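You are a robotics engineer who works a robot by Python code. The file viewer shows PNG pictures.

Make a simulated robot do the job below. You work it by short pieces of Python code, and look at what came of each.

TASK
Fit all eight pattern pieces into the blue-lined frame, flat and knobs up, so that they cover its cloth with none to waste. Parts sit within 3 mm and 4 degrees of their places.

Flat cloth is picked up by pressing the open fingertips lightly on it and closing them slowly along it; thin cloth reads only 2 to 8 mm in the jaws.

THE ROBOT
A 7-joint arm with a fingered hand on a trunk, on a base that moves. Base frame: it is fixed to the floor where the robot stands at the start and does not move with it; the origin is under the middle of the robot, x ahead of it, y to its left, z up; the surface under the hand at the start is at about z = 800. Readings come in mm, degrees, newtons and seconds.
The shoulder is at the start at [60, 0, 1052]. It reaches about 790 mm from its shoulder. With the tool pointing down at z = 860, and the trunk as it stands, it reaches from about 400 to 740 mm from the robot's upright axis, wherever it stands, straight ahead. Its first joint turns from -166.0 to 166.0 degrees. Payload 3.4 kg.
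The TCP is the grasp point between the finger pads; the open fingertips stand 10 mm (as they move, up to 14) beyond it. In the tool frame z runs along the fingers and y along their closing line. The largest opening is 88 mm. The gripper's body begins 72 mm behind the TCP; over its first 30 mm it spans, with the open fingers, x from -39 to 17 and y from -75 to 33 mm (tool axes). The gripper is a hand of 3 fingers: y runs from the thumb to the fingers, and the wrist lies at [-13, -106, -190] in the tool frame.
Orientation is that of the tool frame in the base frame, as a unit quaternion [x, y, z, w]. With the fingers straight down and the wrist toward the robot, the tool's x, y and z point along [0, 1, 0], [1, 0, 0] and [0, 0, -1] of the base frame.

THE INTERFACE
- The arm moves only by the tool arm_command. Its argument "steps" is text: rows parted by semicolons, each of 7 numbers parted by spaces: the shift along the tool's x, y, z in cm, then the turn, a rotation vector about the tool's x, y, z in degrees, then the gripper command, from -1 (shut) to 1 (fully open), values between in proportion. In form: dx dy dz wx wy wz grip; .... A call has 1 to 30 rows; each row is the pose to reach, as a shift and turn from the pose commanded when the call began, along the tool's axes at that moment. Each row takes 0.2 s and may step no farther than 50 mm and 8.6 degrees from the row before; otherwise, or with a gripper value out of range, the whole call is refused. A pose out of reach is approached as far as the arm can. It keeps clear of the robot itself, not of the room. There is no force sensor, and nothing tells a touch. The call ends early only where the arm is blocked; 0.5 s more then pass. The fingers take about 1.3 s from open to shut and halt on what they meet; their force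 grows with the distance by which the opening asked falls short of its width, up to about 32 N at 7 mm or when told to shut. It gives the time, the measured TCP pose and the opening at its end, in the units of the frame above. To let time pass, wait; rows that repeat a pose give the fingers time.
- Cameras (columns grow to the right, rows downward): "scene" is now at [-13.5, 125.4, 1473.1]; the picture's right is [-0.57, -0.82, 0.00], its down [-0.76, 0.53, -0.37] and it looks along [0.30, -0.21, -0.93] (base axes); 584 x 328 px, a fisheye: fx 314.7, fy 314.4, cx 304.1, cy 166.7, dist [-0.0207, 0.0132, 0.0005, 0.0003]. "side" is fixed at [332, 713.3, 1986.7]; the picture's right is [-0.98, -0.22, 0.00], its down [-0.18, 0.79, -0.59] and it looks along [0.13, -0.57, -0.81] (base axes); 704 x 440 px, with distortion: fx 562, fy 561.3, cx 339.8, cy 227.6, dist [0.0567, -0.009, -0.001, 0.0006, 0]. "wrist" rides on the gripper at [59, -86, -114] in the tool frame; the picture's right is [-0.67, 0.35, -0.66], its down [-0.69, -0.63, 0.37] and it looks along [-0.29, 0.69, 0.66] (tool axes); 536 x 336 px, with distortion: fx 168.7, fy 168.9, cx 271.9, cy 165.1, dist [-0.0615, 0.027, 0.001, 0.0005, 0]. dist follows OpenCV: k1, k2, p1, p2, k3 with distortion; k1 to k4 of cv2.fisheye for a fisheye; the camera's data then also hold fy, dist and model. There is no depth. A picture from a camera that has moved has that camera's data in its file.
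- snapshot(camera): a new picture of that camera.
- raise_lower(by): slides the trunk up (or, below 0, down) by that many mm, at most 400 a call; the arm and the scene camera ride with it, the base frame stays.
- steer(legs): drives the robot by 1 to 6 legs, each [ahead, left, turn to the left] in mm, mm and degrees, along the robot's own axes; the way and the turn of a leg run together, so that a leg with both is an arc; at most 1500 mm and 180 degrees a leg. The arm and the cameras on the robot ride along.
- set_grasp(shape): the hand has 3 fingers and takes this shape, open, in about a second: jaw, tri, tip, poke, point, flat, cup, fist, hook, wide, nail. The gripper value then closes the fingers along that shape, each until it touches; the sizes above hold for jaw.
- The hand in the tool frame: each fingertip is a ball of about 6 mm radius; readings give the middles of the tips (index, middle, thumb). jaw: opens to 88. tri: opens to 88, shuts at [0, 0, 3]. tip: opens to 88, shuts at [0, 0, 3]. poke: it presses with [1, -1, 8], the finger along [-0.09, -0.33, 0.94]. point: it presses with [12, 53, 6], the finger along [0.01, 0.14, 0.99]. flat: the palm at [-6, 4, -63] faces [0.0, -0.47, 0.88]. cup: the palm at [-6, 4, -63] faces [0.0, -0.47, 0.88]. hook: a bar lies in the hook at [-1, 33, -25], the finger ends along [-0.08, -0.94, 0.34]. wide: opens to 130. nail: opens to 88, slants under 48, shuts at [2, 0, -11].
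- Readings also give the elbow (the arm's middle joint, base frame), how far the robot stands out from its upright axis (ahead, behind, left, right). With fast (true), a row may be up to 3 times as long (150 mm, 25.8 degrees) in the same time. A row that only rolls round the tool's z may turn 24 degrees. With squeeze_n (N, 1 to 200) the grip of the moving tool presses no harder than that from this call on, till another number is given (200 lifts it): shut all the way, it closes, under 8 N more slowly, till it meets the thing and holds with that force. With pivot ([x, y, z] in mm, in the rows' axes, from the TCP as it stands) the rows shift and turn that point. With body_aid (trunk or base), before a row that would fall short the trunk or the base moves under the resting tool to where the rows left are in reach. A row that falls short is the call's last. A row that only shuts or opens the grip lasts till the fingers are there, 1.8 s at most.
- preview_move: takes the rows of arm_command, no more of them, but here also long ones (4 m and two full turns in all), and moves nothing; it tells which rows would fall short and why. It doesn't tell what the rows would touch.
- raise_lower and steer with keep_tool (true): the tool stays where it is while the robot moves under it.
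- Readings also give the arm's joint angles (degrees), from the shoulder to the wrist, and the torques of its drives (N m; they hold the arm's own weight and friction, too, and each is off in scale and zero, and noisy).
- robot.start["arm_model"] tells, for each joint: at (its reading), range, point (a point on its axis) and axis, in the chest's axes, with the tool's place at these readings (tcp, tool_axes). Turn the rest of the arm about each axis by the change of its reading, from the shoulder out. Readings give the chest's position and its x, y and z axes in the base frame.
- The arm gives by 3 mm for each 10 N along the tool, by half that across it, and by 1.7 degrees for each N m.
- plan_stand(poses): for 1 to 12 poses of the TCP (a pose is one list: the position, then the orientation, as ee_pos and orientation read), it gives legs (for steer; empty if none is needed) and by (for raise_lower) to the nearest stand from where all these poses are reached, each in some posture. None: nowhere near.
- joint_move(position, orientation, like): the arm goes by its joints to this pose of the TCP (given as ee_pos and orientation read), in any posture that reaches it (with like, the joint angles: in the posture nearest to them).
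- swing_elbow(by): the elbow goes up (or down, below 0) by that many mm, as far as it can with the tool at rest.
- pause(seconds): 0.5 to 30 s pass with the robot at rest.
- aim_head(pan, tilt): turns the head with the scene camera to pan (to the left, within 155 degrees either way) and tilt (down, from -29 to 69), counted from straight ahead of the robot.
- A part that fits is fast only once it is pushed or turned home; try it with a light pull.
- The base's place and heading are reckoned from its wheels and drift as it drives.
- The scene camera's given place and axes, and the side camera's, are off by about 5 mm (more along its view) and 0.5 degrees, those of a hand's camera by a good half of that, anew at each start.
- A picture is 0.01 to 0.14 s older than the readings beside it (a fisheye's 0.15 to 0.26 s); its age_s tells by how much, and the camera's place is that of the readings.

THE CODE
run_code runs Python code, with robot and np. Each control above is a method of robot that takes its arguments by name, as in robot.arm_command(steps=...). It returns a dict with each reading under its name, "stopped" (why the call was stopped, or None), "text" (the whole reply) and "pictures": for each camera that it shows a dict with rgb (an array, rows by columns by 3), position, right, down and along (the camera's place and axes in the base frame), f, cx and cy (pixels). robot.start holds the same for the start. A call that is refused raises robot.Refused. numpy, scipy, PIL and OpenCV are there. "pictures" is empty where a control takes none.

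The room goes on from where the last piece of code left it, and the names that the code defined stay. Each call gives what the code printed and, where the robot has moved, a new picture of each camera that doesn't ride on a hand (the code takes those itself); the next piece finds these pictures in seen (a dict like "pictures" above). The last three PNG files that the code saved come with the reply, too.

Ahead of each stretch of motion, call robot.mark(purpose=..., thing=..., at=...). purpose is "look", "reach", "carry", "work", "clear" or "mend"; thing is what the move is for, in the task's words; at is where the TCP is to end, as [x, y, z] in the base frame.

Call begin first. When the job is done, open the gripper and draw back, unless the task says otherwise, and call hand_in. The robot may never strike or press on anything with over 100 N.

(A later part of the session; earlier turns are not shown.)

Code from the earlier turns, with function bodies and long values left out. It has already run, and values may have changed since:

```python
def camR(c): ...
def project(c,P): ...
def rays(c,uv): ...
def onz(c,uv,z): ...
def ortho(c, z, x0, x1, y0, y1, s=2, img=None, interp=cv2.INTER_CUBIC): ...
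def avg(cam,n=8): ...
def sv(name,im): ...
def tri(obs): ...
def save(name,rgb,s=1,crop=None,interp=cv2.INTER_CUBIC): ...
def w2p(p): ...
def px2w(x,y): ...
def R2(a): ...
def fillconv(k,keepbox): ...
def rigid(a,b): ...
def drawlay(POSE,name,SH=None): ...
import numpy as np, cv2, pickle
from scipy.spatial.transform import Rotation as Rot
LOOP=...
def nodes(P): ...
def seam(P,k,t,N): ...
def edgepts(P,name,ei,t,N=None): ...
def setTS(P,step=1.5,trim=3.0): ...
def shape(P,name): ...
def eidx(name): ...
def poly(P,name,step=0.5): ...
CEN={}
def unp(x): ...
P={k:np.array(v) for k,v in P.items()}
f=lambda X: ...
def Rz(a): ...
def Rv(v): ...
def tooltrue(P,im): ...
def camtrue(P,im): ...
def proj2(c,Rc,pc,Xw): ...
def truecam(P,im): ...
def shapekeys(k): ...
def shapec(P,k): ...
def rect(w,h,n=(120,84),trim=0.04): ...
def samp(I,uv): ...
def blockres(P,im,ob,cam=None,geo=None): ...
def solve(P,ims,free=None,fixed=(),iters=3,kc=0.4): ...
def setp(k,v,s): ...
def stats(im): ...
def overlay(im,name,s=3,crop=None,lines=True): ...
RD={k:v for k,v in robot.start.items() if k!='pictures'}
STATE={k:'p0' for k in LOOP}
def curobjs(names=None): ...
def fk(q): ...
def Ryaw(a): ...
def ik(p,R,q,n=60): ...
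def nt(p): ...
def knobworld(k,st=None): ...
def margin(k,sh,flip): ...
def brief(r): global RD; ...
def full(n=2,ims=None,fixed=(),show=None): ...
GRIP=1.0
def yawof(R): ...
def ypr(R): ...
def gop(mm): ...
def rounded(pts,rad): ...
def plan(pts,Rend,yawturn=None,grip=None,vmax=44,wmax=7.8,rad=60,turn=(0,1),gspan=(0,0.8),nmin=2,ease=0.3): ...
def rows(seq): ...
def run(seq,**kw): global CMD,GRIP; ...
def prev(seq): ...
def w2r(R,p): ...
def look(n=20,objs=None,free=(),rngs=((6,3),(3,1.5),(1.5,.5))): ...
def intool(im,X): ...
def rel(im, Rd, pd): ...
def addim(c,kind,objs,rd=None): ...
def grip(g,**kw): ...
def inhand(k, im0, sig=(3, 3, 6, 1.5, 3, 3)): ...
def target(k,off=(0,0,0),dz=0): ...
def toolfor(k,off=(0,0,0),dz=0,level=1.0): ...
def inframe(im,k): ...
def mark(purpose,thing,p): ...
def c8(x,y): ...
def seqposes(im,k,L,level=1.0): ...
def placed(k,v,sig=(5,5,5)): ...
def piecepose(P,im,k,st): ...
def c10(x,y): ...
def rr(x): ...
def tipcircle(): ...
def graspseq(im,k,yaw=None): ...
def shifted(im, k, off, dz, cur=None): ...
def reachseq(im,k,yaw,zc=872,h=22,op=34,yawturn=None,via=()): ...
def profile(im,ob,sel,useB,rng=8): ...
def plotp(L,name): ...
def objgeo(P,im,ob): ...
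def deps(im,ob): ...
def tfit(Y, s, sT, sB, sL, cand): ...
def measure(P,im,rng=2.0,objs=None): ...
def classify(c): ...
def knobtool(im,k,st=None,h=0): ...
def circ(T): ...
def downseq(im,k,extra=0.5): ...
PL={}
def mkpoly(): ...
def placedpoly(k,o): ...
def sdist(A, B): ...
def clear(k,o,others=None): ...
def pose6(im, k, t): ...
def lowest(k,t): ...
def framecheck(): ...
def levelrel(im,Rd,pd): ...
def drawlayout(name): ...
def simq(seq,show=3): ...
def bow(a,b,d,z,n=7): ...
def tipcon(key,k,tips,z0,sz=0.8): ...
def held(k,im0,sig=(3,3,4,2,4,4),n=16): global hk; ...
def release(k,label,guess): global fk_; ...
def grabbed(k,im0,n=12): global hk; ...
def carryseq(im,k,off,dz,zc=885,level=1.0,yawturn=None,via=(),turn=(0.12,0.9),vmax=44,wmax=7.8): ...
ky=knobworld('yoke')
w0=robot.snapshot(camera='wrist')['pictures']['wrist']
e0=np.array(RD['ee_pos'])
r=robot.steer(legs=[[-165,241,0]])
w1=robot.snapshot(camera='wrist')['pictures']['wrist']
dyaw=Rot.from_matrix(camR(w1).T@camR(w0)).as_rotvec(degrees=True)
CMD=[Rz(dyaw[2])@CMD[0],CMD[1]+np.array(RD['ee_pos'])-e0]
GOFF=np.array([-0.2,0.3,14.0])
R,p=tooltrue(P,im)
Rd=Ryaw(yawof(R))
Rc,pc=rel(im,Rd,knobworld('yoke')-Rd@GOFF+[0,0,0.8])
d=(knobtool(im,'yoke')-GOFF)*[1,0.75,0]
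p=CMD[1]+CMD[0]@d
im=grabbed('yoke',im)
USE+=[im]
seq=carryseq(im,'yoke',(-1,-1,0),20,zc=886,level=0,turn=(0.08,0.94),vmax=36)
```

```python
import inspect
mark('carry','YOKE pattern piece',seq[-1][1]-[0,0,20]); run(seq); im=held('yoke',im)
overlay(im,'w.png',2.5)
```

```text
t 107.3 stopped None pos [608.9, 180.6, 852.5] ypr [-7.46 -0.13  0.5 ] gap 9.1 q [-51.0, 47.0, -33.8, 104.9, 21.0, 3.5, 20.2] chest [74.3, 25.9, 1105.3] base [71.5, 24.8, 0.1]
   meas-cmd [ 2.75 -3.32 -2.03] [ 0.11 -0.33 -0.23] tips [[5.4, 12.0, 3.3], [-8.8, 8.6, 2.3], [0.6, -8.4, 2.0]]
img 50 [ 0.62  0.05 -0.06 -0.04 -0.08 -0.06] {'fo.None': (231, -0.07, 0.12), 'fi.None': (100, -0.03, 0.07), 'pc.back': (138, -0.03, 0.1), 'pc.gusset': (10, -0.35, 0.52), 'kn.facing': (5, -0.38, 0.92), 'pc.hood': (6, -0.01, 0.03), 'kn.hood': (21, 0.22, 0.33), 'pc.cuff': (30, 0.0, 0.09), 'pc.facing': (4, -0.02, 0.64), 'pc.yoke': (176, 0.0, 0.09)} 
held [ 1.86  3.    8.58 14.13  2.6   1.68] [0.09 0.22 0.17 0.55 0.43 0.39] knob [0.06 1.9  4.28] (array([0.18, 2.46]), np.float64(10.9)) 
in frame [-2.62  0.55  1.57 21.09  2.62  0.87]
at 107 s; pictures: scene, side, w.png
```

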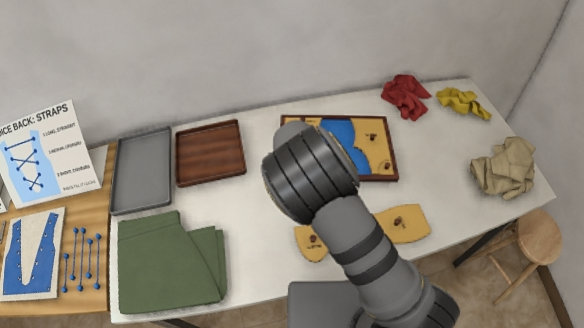

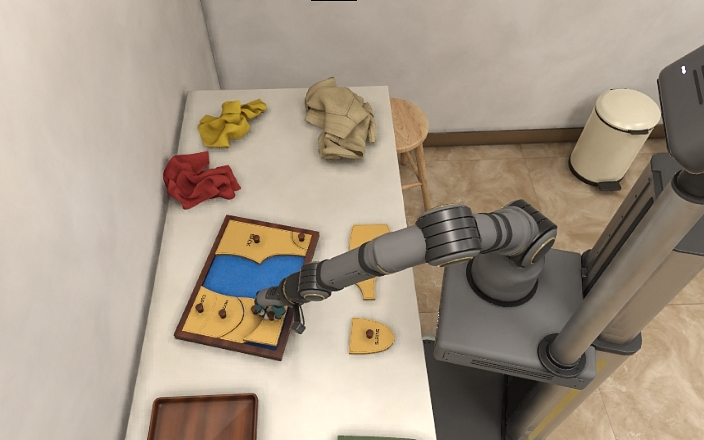

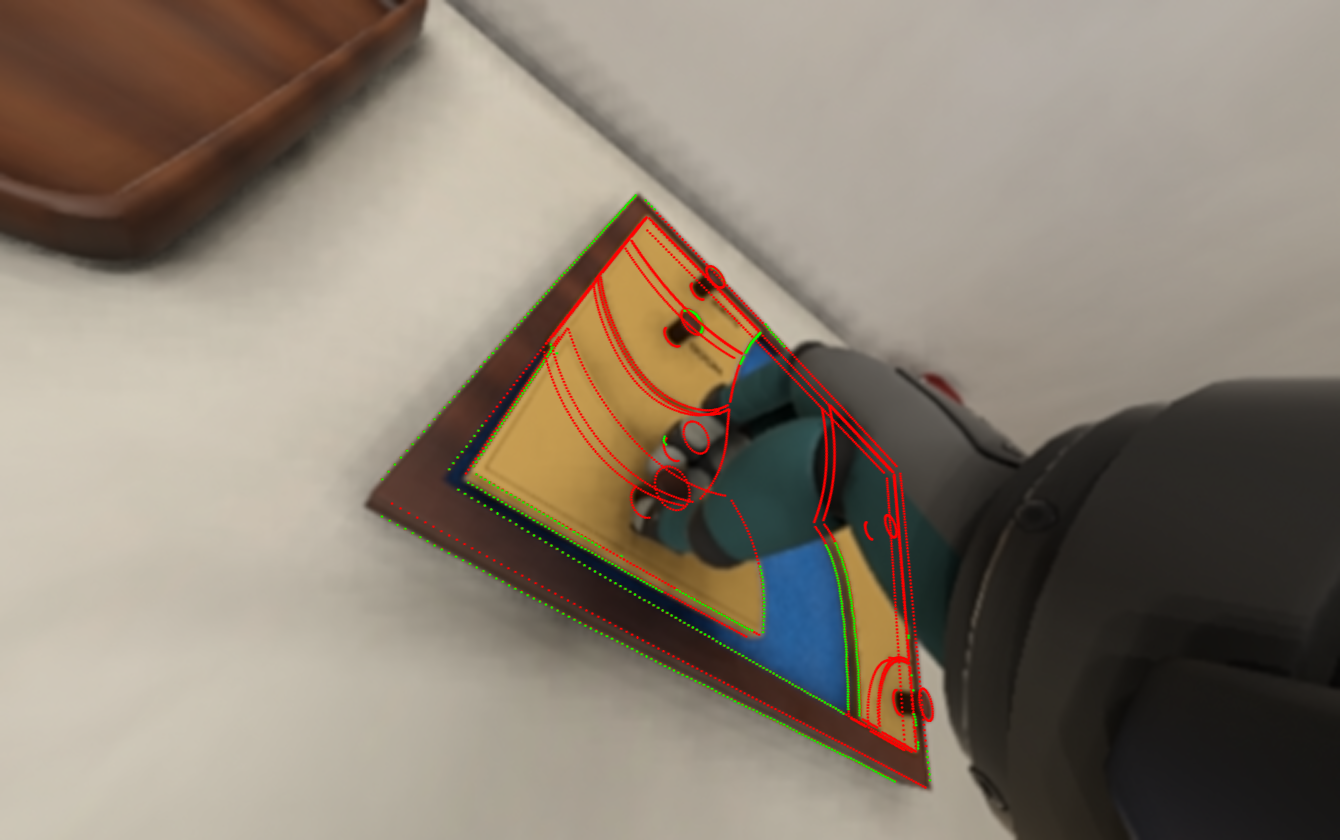

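```python
from PIL import Image, ImageDraw
mkpoly()
def lay(extra={},name='lay.png',S=3.6):
    W,H=P['WH']; img=Image.new('RGB',(int(W*S+60),int(H*S+60)),'white'); d=ImageDraw.Draw(img)
    T=lambda A:[(30+(W/2-x)*S,30+(y+H/2)*S) for x,y in A]
    d.polygon(T([(-W/2,-H/2),(W/2,-H/2),(W/2,H/2),(-W/2,H/2)]),outline='black')
    for q in LOOP:
        o=extra.get(q, P[STATE[q]+'_'+q][:3] if STATE[q][0]=='f' else (0,0,0))
        A=placedpoly(q,o); d.line(T(np.r_[A,A[:1]]),fill='red' if STATE[q][0]!='f' else 'blue'); d.text(T([A.mean(0)])[0],q,fill='black')
    img.save(name)
lay()
for o in [(0,0,0),(-1,-0.8,0),(-1,0,0),(-2,0,0),(-3,0.3,0),(0.5,0.5,0),(0.9,0.9,0)]: print(o,clear('yoke',o))
A=PL['yoke']-CEN['yoke']; print(A.min(0),A.max(0),CEN['yoke'])
for t in [(-1,-0.8,0,4,-5,0),(-1,-0.8,0,4,-5,-2),(-1,-0.8,0,3,-4,2)]: print(t,lowest('yoke',t))
```

```text
(0, 0, 0) {'u+': 1.03, 'v+': 0.99, 'facing': 0.73}
(-1, -0.8, 0) {'u+': 2.03, 'v+': 1.79, 'facing': -0.55}
(-1, 0, 0) {'u+': 2.03, 'v+': 0.99, 'facing': -0.0}
(-2, 0, 0) {'u+': 3.03, 'v+': 0.99, 'facing': -0.73}
(-3, 0.3, 0) {'u+': 4.03, 'v+': 0.69, 'facing': -1.25}
(0.5, 0.5, 0) {'u+': 0.53, 'v+': 0.49, 'facing': 1.44}
(0.9, 0.9, 0) {'u+': 0.13, 'v+': 0.09, 'facing': 1.87}
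[-76.91 -54.71] [58.13 21.28] [101.37  88.13]
(-1, -0.8, 0, 4, -5, 0) (np.float64(2.1), np.float64(8.8))
(-1, -0.8, 0, 4, -5, -2) (np.float64(-0.5), np.float64(10.8))
(-1, -0.8, 0, 3, -4, 2) (np.float64(-0.5), np.float64(6.8))
at 107 s; pictures: lay.png
```

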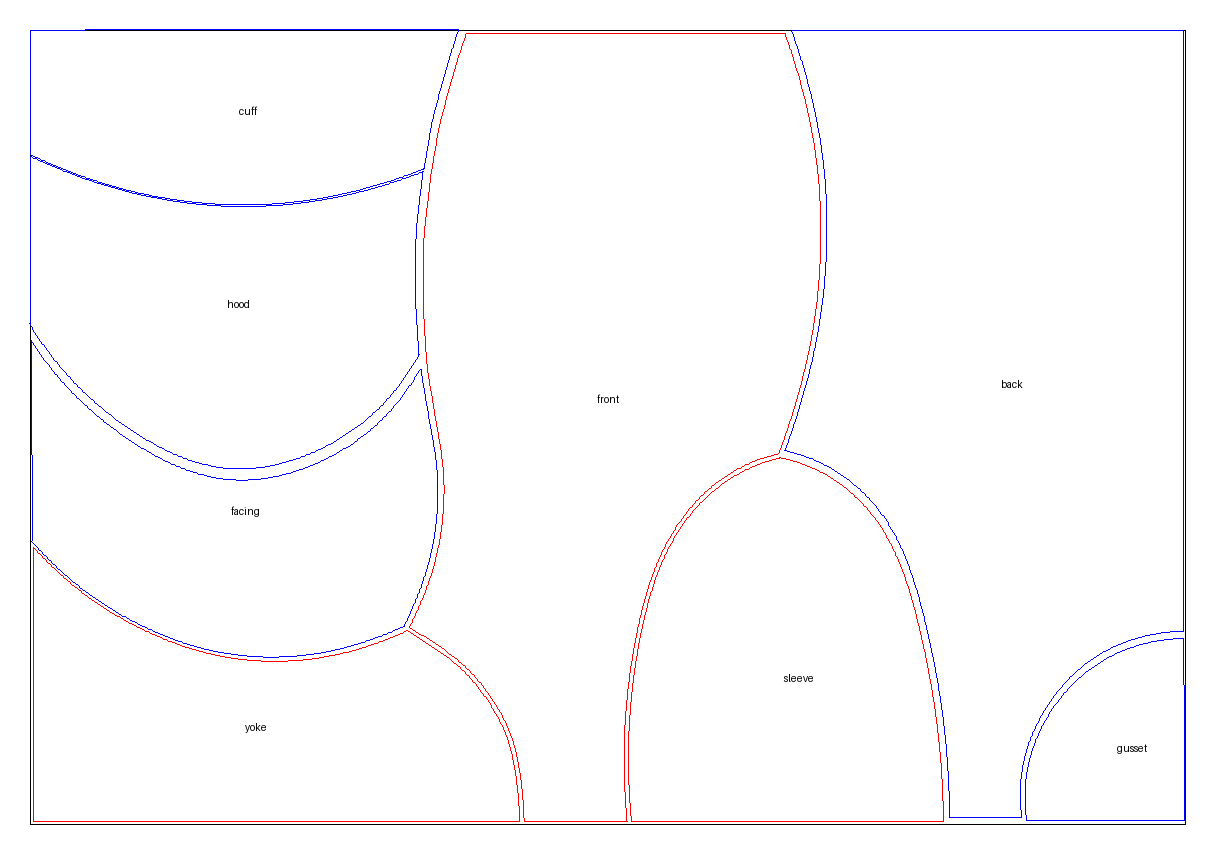

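```python
a=pose6(im,'yoke',(-1.8,0,0.7,16,-1.2,0.4)); b=pose6(im,'yoke',(-1,-0.8,0,11,-5,0))
mark('carry','YOKE pattern piece',b[1]-[0,0,10]); run([a,b]); im=held('yoke',im)
print(lowest('yoke',inframe(im,'yoke')))
```

```text
t 108.3 stopped None pos [608.4, 181.3, 841.3] ypr [-9.11 -7.37  2.46] gap 9.1 q [-55.9, 50.1, -35.9, 109.6, 24.6, -8.3, 23.9] chest [74.3, 25.9, 1105.3] base [71.5, 24.8, 0.1]
   meas-cmd [ 2.85 -3.97 -3.33] [ 0.17 -0.15 -0.18] tips [[5.4, 12.0, 3.3], [-8.8, 8.6, 2.3], [0.6, -8.4, 2.0]]
img 51 [ 0.96  0.06  1.95 -0.09 -0.09 -0.09] {'fo.None': (216, -0.01, 0.1), 'fi.None': (37, -0.01, 0.1), 'pc.back': (131, -0.02, 0.06), 'pc.gusset': (18, -0.18, 0.31), 'pc.hood': (7, -0.04, 0.08), 'kn.hood': (21, 0.15, 0.22), 'pc.cuff': (28, 0.11, 0.17), 'pc.yoke': (194, 0.0, 0.06)} 
held [ 1.8   2.95  8.58 14.01  2.58  1.66] [0.12 0.24 0.19 0.59 0.39 0.43] knob [-0.01  1.95  4.17] (array([0.18, 2.46]), np.float64(10.9)) 
in frame [-1.72 -0.01 -0.04 10.01 -4.94  0.01]
(np.float64(8.2), np.float64(14.7))
at 108 s; pictures: scene, side
```

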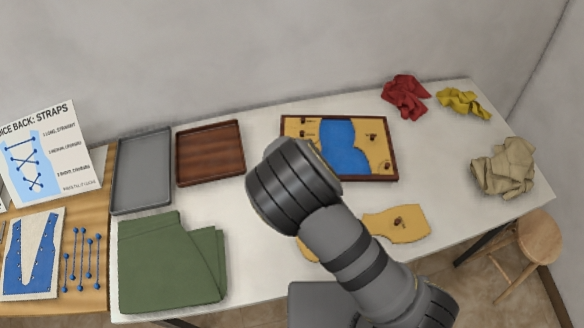

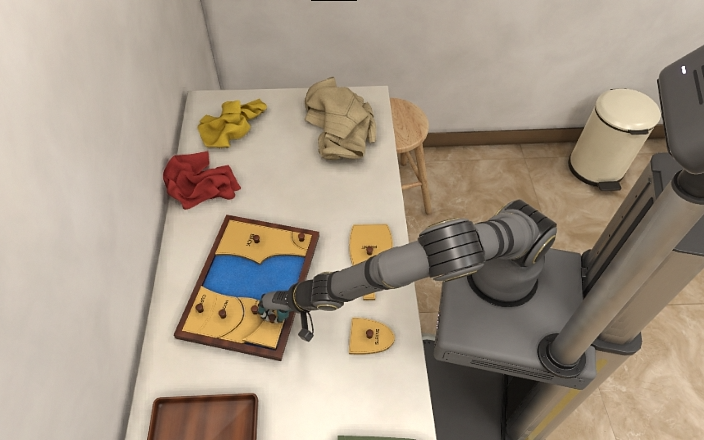

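```python
a=pose6(im,'yoke',(-1.2,-0.4,0,7.5,-5,0)); b=pose6(im,'yoke',(-0.6,-0.2,0,6,-5,0)); c=pose6(im,'yoke',(0.7,0.5,0,5.6,-4.7,0))
run([a,b,c]); im=held('yoke',im)
t=inframe(im,'yoke'); print(lowest('yoke',t),clear('yoke',t[:3])); overlay(im,'w.png',4,(130,60,400,320))
```

```text
t 109.3 stopped None pos [606.8, 184.2, 839.8] ypr [-9.11 -7.54  2.48] gap 9.1 q [-56.3, 50.9, -35.9, 109.2, 25.1, -8.3, 24.1] chest [74.2, 25.8, 1105.3] base [71.5, 24.8, 0.1]
   meas-cmd [ 1.69 -3.49 -0.42] [ 0.15 -0.54 -0.22] tips [[5.4, 12.0, 3.3], [-8.8, 8.6, 2.3], [0.6, -8.4, 2.0]]
img 52 [ 0.5  -0.61 -0.21 -0.04 -0.04 -0.1 ] {'fo.None': (215, -0.03, 0.11), 'fi.None': (38, -0.01, 0.07), 'pc.back': (125, 0.01, 0.07), 'pc.gusset': (14, -0.17, 0.29), 'pc.hood': (4, 0.2, 0.3), 'kn.hood': (21, -0.0, 0.21), 'pc.cuff': (28, 0.1, 0.17), 'pc.yoke': (189, -0.01, 0.08)} 
held [ 1.72  2.73  8.44 13.73  0.9   1.57] [0.1  0.23 0.17 0.56 0.51 0.41] knob [-0.11  1.87  3.75] (array([0.18, 2.46]), np.float64(10.9)) 
in frame [ 0.76 -0.02 -0.17  7.5  -6.64  0.12]
(np.float64(4.9), np.float64(13.7)) {'u+': 0.21, 'v+': 0.87, 'facing': 1.04}
at 109 s; pictures: scene, side, w.png
```

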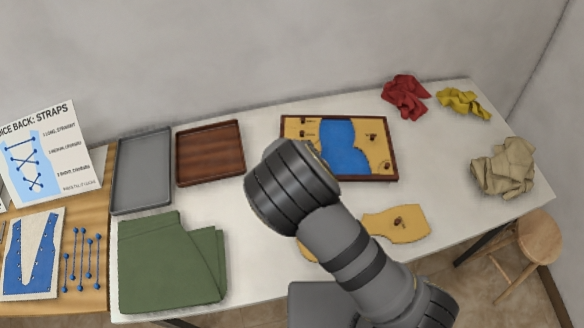

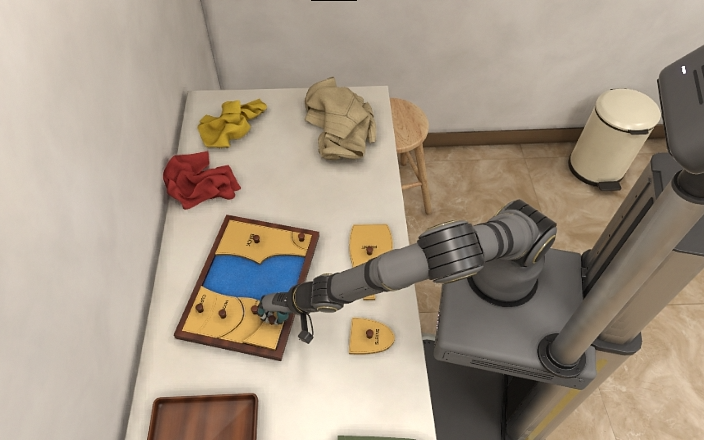

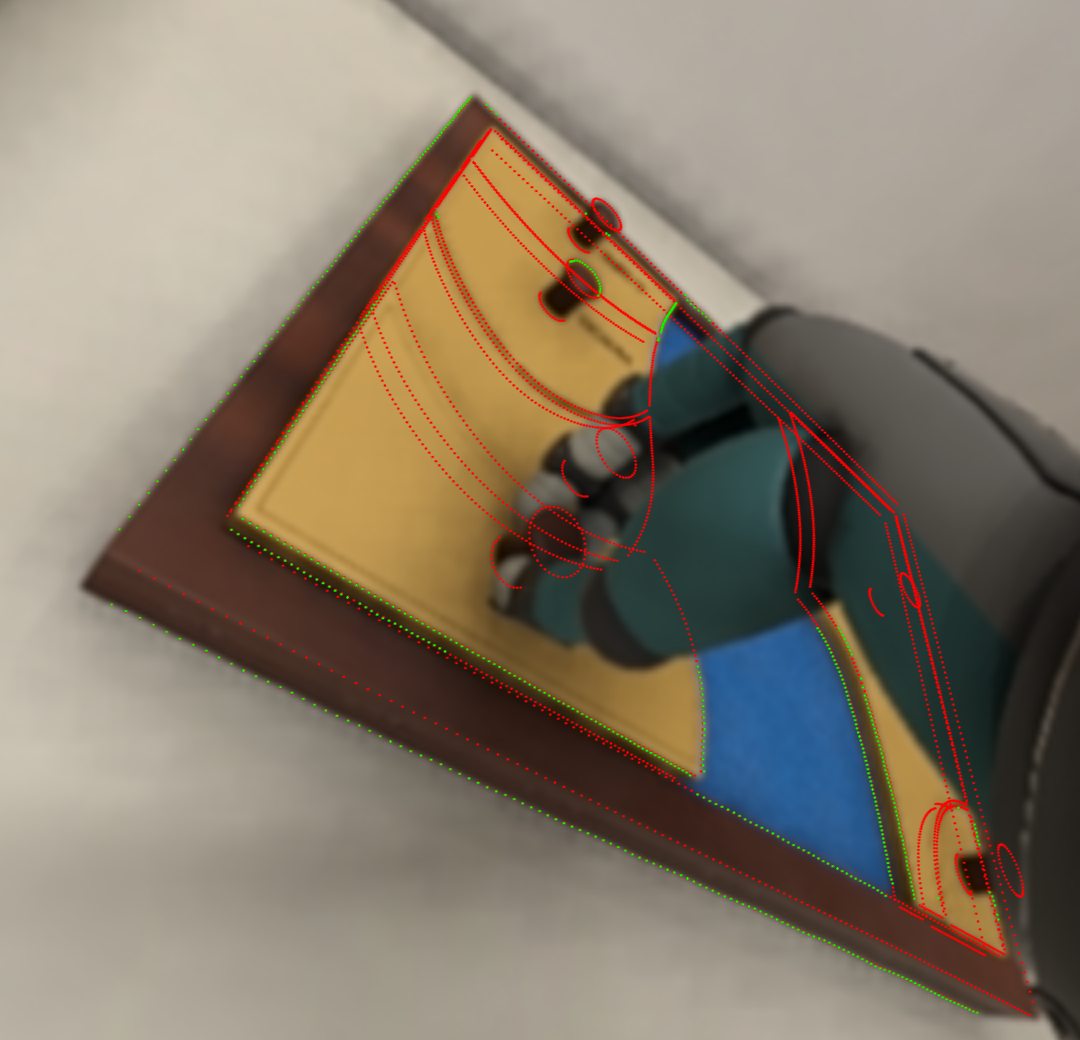

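```python
a=pose6(im,'yoke',(0.7,0.05,0,4.2,-5.2,0)); b=pose6(im,'yoke',(0.7,0.2,0,2.0,-3,0)); c=pose6(im,'yoke',(0.7,0.35,0,0.3,-0.8,0))
run([a,b,c]); im=held('yoke',im)
t=inframe(im,'yoke'); print(lowest('yoke',t),clear('yoke',t[:3])); overlay(im,'w.png',4,(130,60,400,320))
```

```text
t 110.5 stopped None pos [609.2, 185.1, 835.3] ypr [-8.71 -1.66  1.75] gap 7.2 q [-51.3, 50.2, -32.9, 104.8, 22.7, -0.6, 22.4] chest [73.8, 25.3, 1105.3] base [71.4, 24.8, 0.1]
   meas-cmd [ 3.04 -2.5   2.42] [ 0.18 -0.46 -0.08] tips [[4.9, 10.8, 2.3], [-8.8, 8.6, 2.3], [0.1, -9.6, 3.3]]
img 53 [ 0.77 -0.51  0.16 -0.05 -0.07 -0.08] {'fo.None': (219, -0.04, 0.11), 'fi.None': (40, -0.05, 0.09), 'pc.back': (77, -0.0, 0.09), 'pc.hood': (11, -0.02, 0.04), 'kn.hood': (21, 0.2, 0.3), 'pc.cuff': (29, 0.01, 0.09), 'pc.yoke': (154, -0.01, 0.08)} 
held [ 1.38  2.02  8.58 13.84 -7.64  0.93] [0.09 0.26 0.15 0.6  0.83 0.46] knob [-0.55  1.06  3.31] (array([-0.61,  1.33]), np.float64(11.0)) 
in frame [ 0.61 -0.49  0.14  3.05 -9.24  0.6 ]
(np.float64(-1.0), np.float64(11.2)) {'u+': 0.35, 'v+': 1.34, 'facing': 0.6}
at 111 s; pictures: scene, side, w.png
```

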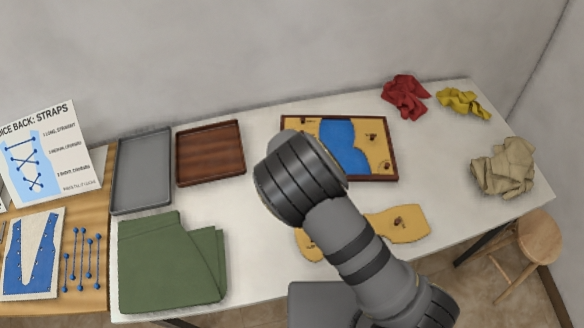

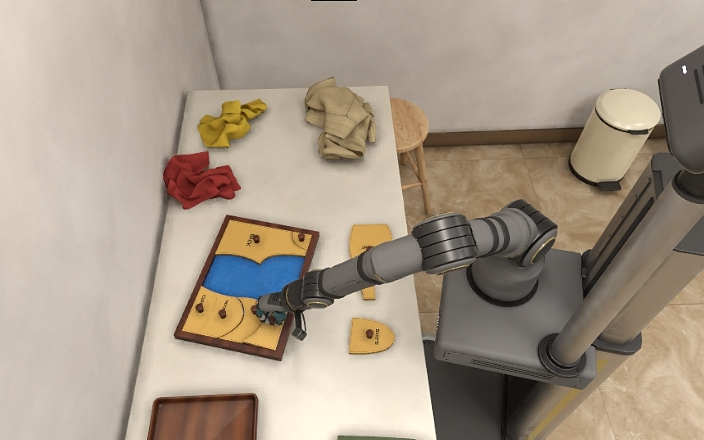

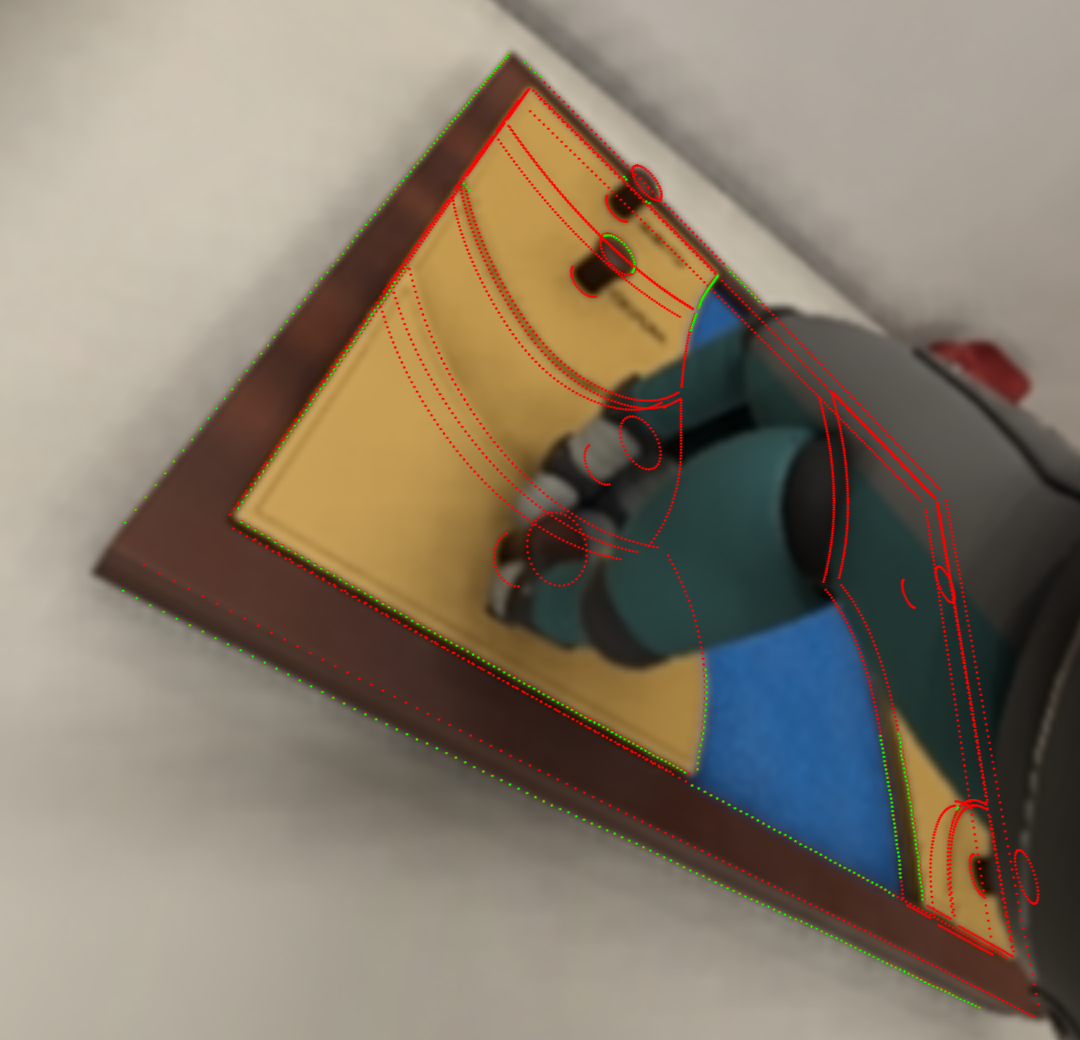

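```python
import cv2
print(im.keys())
def enh(I,crop,s,lo=None,hi=None):
    x0,y0,x1,y1=crop; C=np.asarray(I,float)[y0:y1,x0:x1]; g=C[...,0]*0.6+C[...,1]*0.4
    lo=lo or np.percentile(g,45); hi=hi or np.percentile(g,99.5)
    g=np.clip((g-lo)/(hi-lo),0,1)*255
    return cv2.resize(g.astype(np.uint8),None,fx=s,fy=s,interpolation=cv2.INTER_CUBIC)
W=avg('wrist',40); print(type(W), W.keys() if isinstance(W,dict) else None)
I=W['rgb']
Image.fromarray(enh(I,(170,70,330,260),6,140,200)).save('e.png')
S=avg('side',20)['rgb']; Image.fromarray(cv2.resize(np.clip(S[270:370,165:320],0,255).astype(np.uint8),None,fx=7,fy=7,interpolation=cv2.INTER_CUBIC)).save('s.png')
R,p=tooltrue(P,im); print('collar knob in tool',R.T@(knobworld('facing')-p))
print(RD['torques'] if 'torques' in RD else RD.keys())
```

```text
dict_keys(['c', 'rgb', 'kind', 'id', 'stand', 'objs', 'Rc', 'fr', 'M', 'rd', 'I', 'base', 'tool', 'cmd', 'tmpl'])
<class 'dict'> dict_keys(['position', 'right', 'down', 'along', 'f', 'cx', 'cy', 'fy', 'dist', 'model', 'age_s', 'rgb', 'sd'])
collar knob in tool [-13.37  51.75  17.95]
dict_keys(['stopped', 'text', 't', 'ee_pos', 'orientation', 'finger_gap', 'shape', 'fingertips', 'joint angles', 'joint torques', 'elbow', "joints allow a turn about the tool's z of", 'trunk travel left (down, up)', 'robot x, y, heading', 'stands out', 'chest position', 'chest axes', 'head pan, tilt'])
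at 111 s; pictures: e.png, s.png
```

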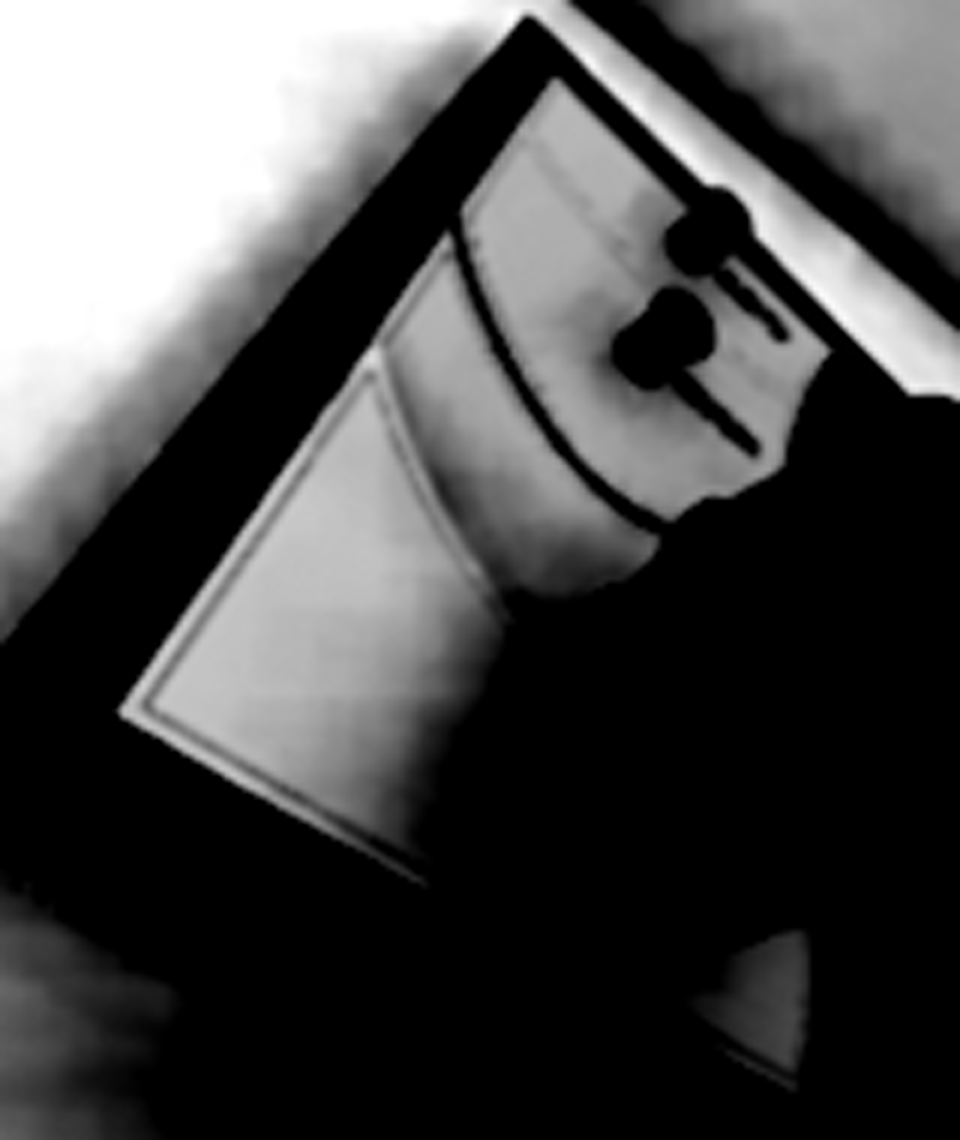

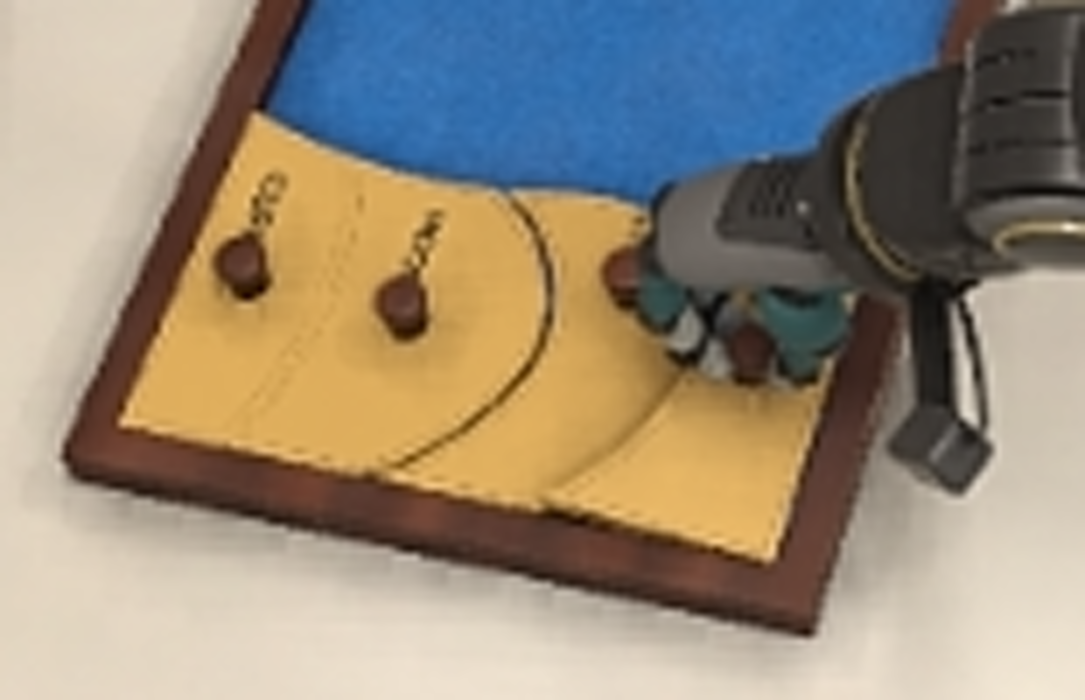

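```python
a=pose6(im,'yoke',(0.4,-0.6,0,9.5,-8.5,0.4)); b=pose6(im,'yoke',(0.0,-0.3,0,15,-6.5,0.2)); c=pose6(im,'yoke',(-0.3,2.0,0,16,-4,0.0))
mark('mend','YOKE pattern piece',c[1]); run([a,b,c]); im0=im; im=held('yoke',im,sig=(3,3,4,2,8,4))
t=inframe(im,'yoke'); print(lowest('yoke',t),clear('yoke',t[:3])); overlay(im,'w.png',4,(130,60,400,320))
```

```text
t 111.6 stopped None pos [606.5, 184.6, 846.5] ypr [-8.64  3.85  1.5 ] gap 6.9 q [-47.7, 47.6, -31.0, 102.1, 21.1, 7.7, 20.4] chest [74.4, 25.9, 1105.2] base [71.5, 24.8, 0.1]
   meas-cmd [ 1.58 -1.95  0.87] [ 0.12 -0.22  0.05] tips [[4.8, 12.5, 3.6], [-10.7, 9.9, 4.0], [-0.5, -9.1, 3.3]]
img 54 [ 0.6  -0.33 -0.65  0.01 -0.03 -0.17] {'fo.None': (230, -0.04, 0.11), 'fi.None': (39, -0.08, 0.13), 'pc.back': (85, -0.03, 0.09), 'pc.gusset': (19, -0.26, 0.38), 'pc.hood': (9, -0.01, 0.07), 'kn.hood': (21, 0.25, 0.37), 'pc.cuff': (39, -0.0, 0.14), 'pc.yoke': (173, -0.01, 0.06)} 
held [ 1.83  2.26  4.96 13.54 -1.52  0.98] [0.09 0.24 0.18 0.55 0.42 0.41] knob [-0.36  1.77  3.39] (array([-1.51,  2.6 ]), np.float64(11.7)) 
in frame [ 1.19  2.29 -3.4  14.24  2.2  -0.92]
(np.float64(12.4), np.float64(15.9)) {'u+': -1.32, 'v+': -5.73, 'facing': -1.57}
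at 112 s; pictures: scene, side, w.png
```

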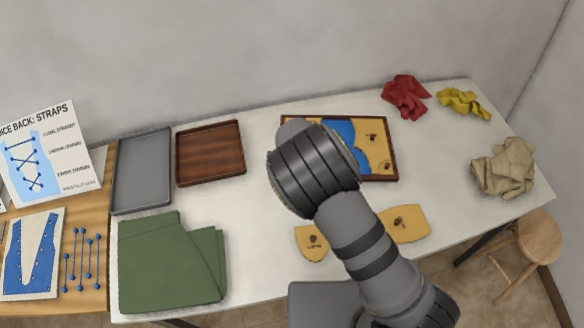

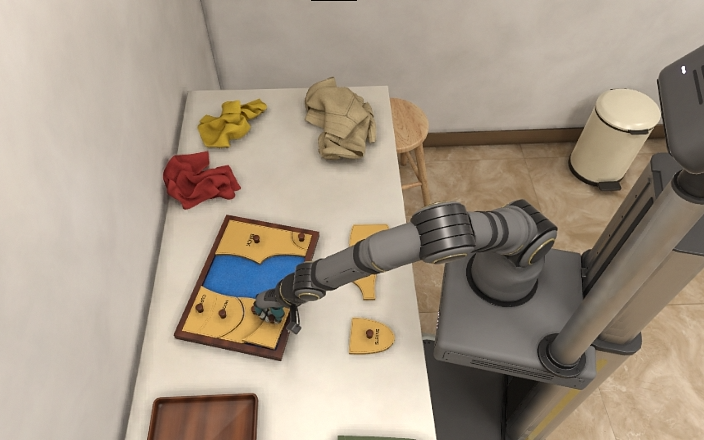

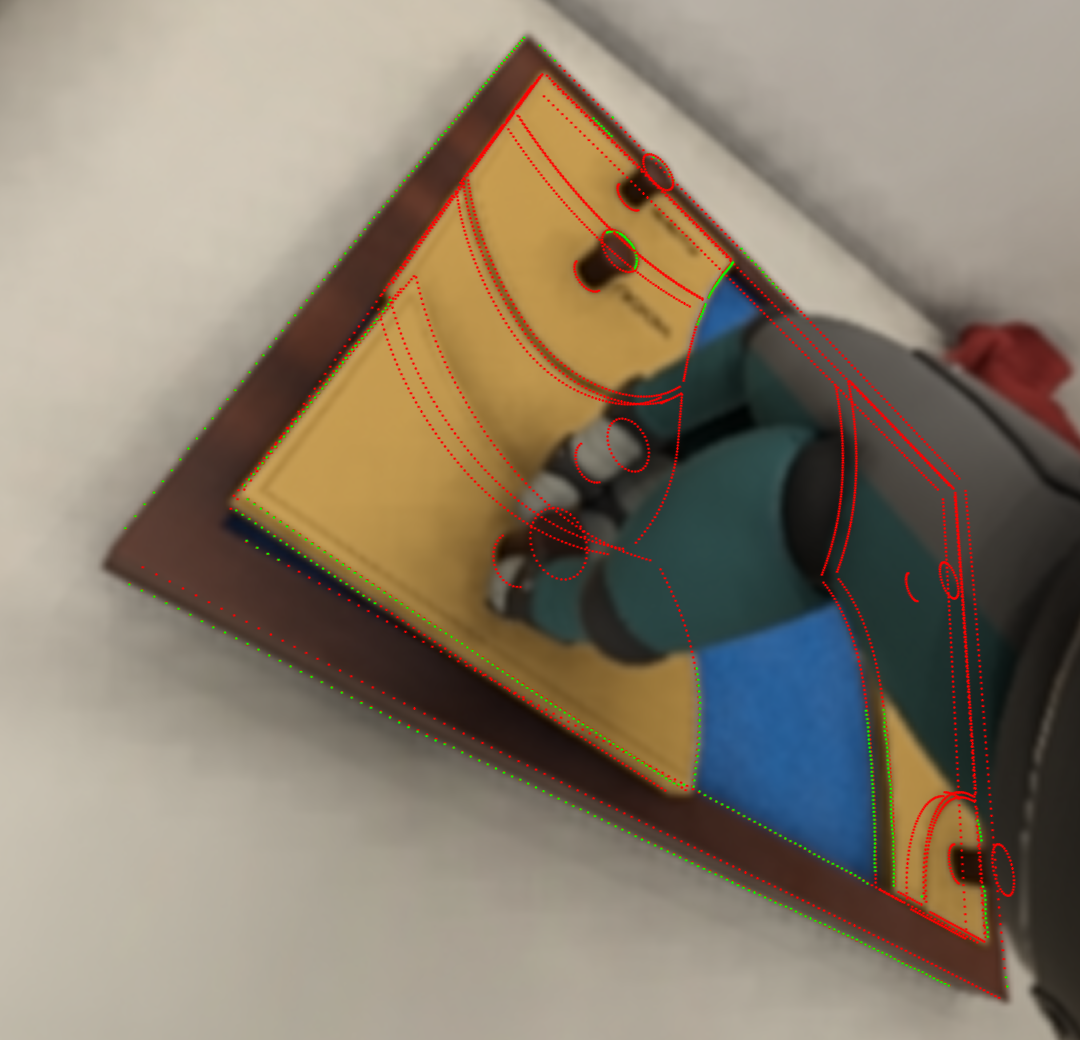

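```python
a=pose6(im,'yoke',(-0.3,2.5,0,12.8,4.8,0.0))
mark('mend','YOKE pattern piece',a[1]-[0,0,12]); run([a]); im=held('yoke',im)
t=inframe(im,'yoke'); print(lowest('yoke',t),clear('yoke',t[:3]))
```

```text
t 112.4 stopped None pos [607.5, 181.7, 843.7] ypr [-5.34  6.43  0.43] gap 7.0 q [-43.2, 47.0, -27.2, 100.1, 19.2, 10.1, 16.2] chest [74.3, 25.9, 1105.2] base [71.5, 24.8, 0.1]
   meas-cmd [ 2.05 -3.71 -0.37] [ 0.08 -0.1  -0.02] tips [[4.8, 12.5, 3.6], [-10.1, 9.9, 3.6], [-0.5, -9.1, 3.3]]
img 55 [ 0.73  0.33 -0.35 -0.03  0.03 -0.13] {'fo.None': (240, -0.04, 0.1), 'fi.None': (34, -0.08, 0.12), 'pc.back': (99, -0.04, 0.11), 'pc.gusset': (24, -0.24, 0.56), 'pc.hood': (20, 0.04, 0.08), 'kn.hood': (21, 0.27, 0.39), 'pc.cuff': (75, -0.08, 0.18), 'pc.yoke': (173, -0.01, 0.09)} 
held [ 1.86  2.25  4.67 13.45 -2.03  0.94] [0.09 0.23 0.17 0.52 0.44 0.41] knob [-0.37  1.69  3.27] (array([-1.13,  2.51]), np.float64(11.6)) 
in frame [-1.09  2.79 -0.43 12.22  4.38 -0.  ]
(np.float64(8.0), np.float64(13.9)) {'u+': 1.96, 'v+': -2.29, 'facing': 1.26}
at 112 s; pictures: scene, side
```

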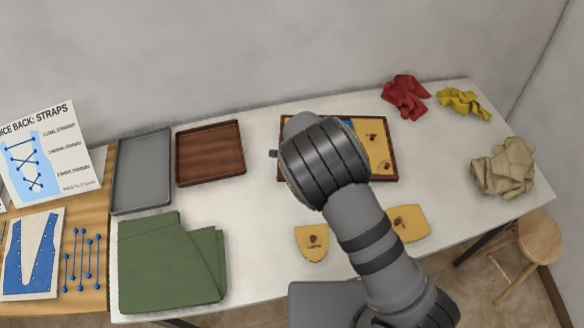

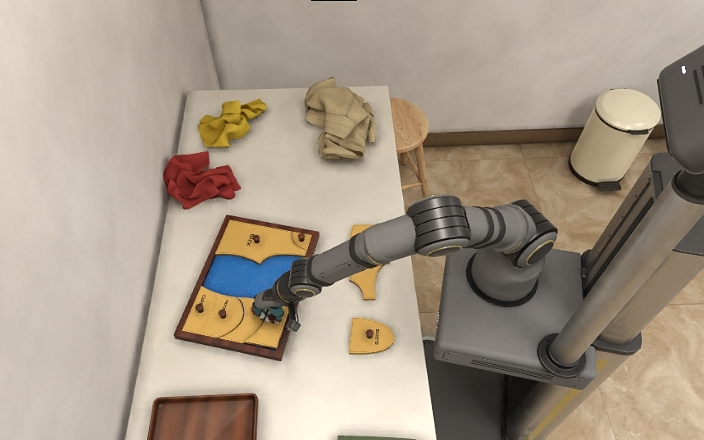

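```python
a=pose6(im,'yoke',(-0.4,3.1,0,9,4.8,0.0)); b=pose6(im,'yoke',(-0.2,2.8,0,6.2,4.8,0.0)); c=pose6(im,'yoke',(0.1,1.0,0,6.2,4.8,0.0)); d=pose6(im,'yoke',(0.2,-1.1,0,6.2,4.8,0.0))
run([a,b,c,d]); im=held('yoke',im)
t=inframe(im,'yoke'); print(lowest('yoke',t),clear('yoke',t[:3])); overlay(im,'w.png',4,(130,40,400,320))
Image.fromarray(enh(im['rgb'],(170,60,330,250),6,140,200)).save('e.png')
```

```text
t 113.7 stopped None pos [612.5, 184.1, 837.3] ypr [-4.92  6.91  0.43] gap 9.8 q [-41.8, 48.7, -26.1, 98.0, 19.1, 10.7, 15.7] chest [74.4, 25.8, 1105.2] base [71.5, 24.8, 0.1]
   meas-cmd [ 3.03 -2.6  -0.73] [ 0.09 -0.04 -0.04] tips [[4.8, 12.5, 3.6], [-10.1, 9.9, 3.6], [-0.1, -8.6, 1.9]]
img 56 [ 0.44 -0.21 -0.52  0.03 -0.06 -0.12] {'fo.None': (241, -0.04, 0.1), 'fi.None': (41, -0.09, 0.14), 'pc.back': (92, -0.04, 0.1), 'pc.gusset': (16, -0.18, 0.44), 'kn.hood': (21, 0.21, 0.31), 'pc.cuff': (56, 0.06, 0.45), 'pc.yoke': (196, -0.0, 0.09)} 
held [ 1.6   2.62  5.1  13.07  0.27  0.58] [0.09 0.22 0.17 0.51 0.38 0.39] knob [-0.65  1.73  3.06] (array([-1.18,  2.77]), np.float64(11.4)) 
in frame [-0.2  -1.19  0.56  5.82  7.21 -0.39]
(np.float64(-0.6), np.float64(9.0)) {'u+': 0.75, 'v+': 1.61, 'facing': -0.12}
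at 114 s; pictures: scene, side, w.png, e.png
```

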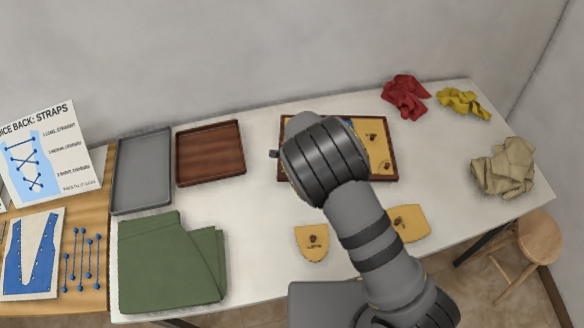

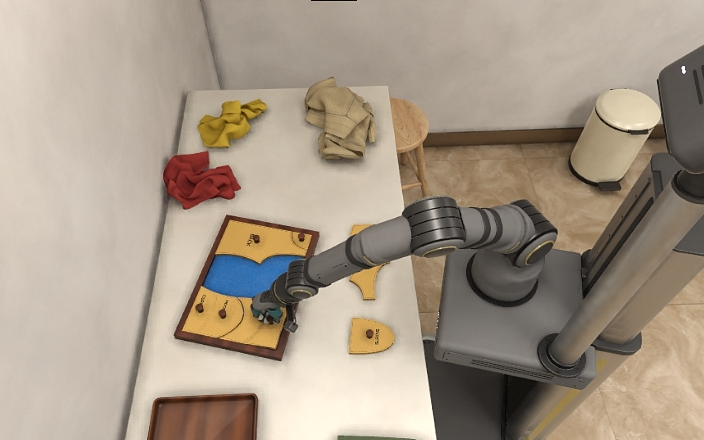

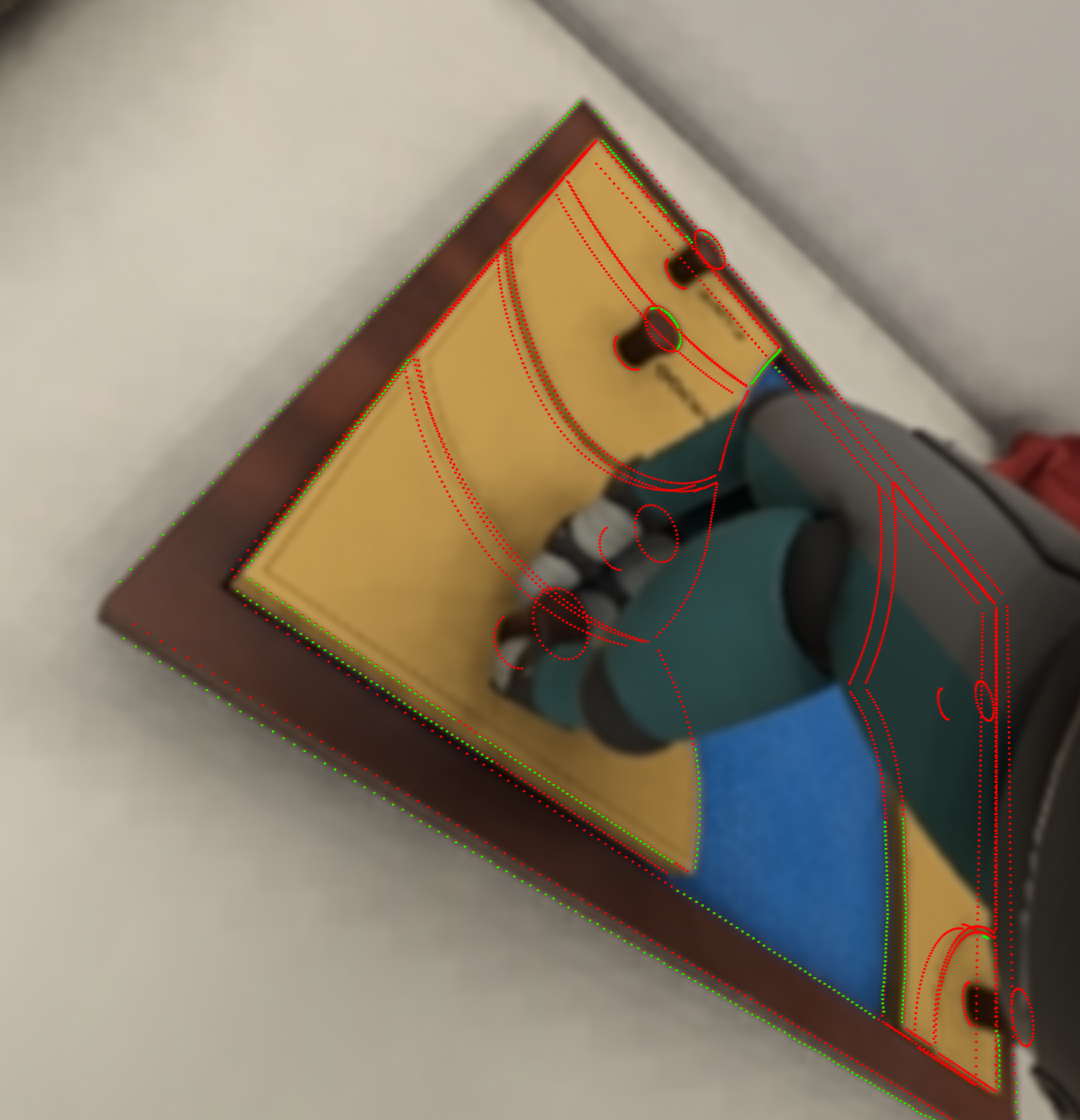

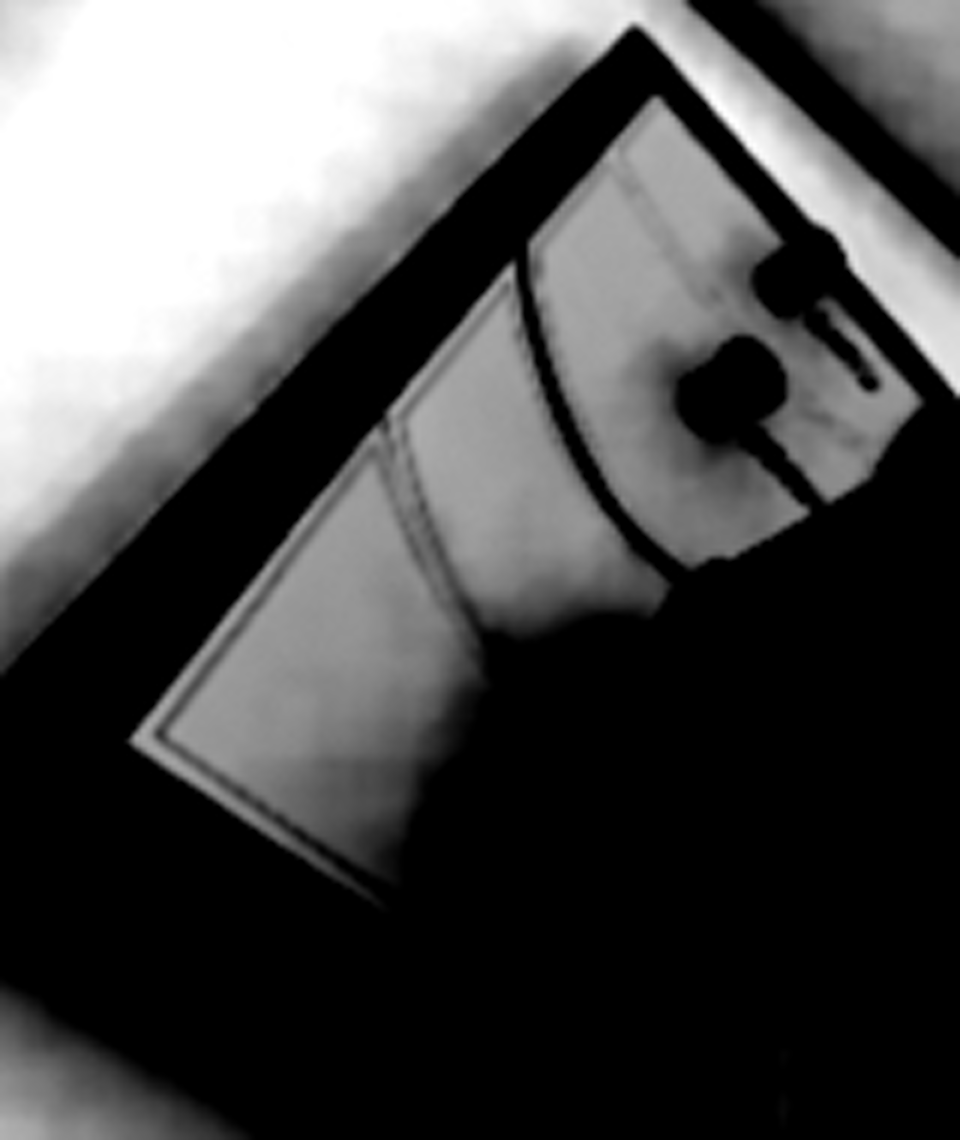

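```python
a=pose6(im,'yoke',(-0.1,-1.2,0.3,3.6,4.8,-0.2)); b=pose6(im,'yoke',(0.1,-0.9,0.1,1.7,2.6,0.0)); c=pose6(im,'yoke',(0.4,-0.5,0,0.2,0.9,0.0))
run([a,b,c]); im=held('yoke',im)
t=inframe(im,'yoke'); print(lowest('yoke',t),clear('yoke',t[:3])); overlay(im,'w.png',4,(130,40,400,320))
Image.fromarray(enh(im['rgb'],(160,60,330,250),6,130,200)).save('e.png')
```

```text
t 114.7 stopped None pos [608.8, 184.7, 831.0] ypr [-5.59  0.59  0.54] gap 9.8 q [-47.1, 49.4, -29.3, 103.2, 20.4, 1.1, 18.6] chest [74.3, 25.8, 1105.2] base [71.5, 24.8, 0.1]
   meas-cmd [ 1.45 -2.68 -1.79] [ 0.1  -0.03 -0.16] tips [[4.8, 12.5, 3.6], [-10.1, 9.9, 3.6], [-0.1, -8.6, 1.9]]
img 57 [ 0.8   0.21 -0.2   0.04 -0.1  -0.13] {'fo.None': (216, -0.05, 0.1), 'fi.None': (39, -0.04, 0.07), 'pc.back': (85, 0.0, 0.09), 'kn.hood': (21, 0.09, 0.13), 'pc.cuff': (27, 0.08, 0.16), 'pc.yoke': (209, -0.0, 0.11)} 
held [ 1.57  2.84  4.87 12.8   0.79  0.73] [0.08 0.21 0.16 0.49 0.39 0.37] knob [-0.68  1.6   2.83] (array([-1.18,  2.77]), np.float64(11.4)) 
in frame [ 0.67  0.1  -0.23  0.84  1.3   0.1 ]
(np.float64(-0.5), np.float64(1.5)) {'u+': 0.28, 'v+': 0.67, 'facing': 0.97}
at 115 s; pictures: scene, side, w.png, e.png
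```

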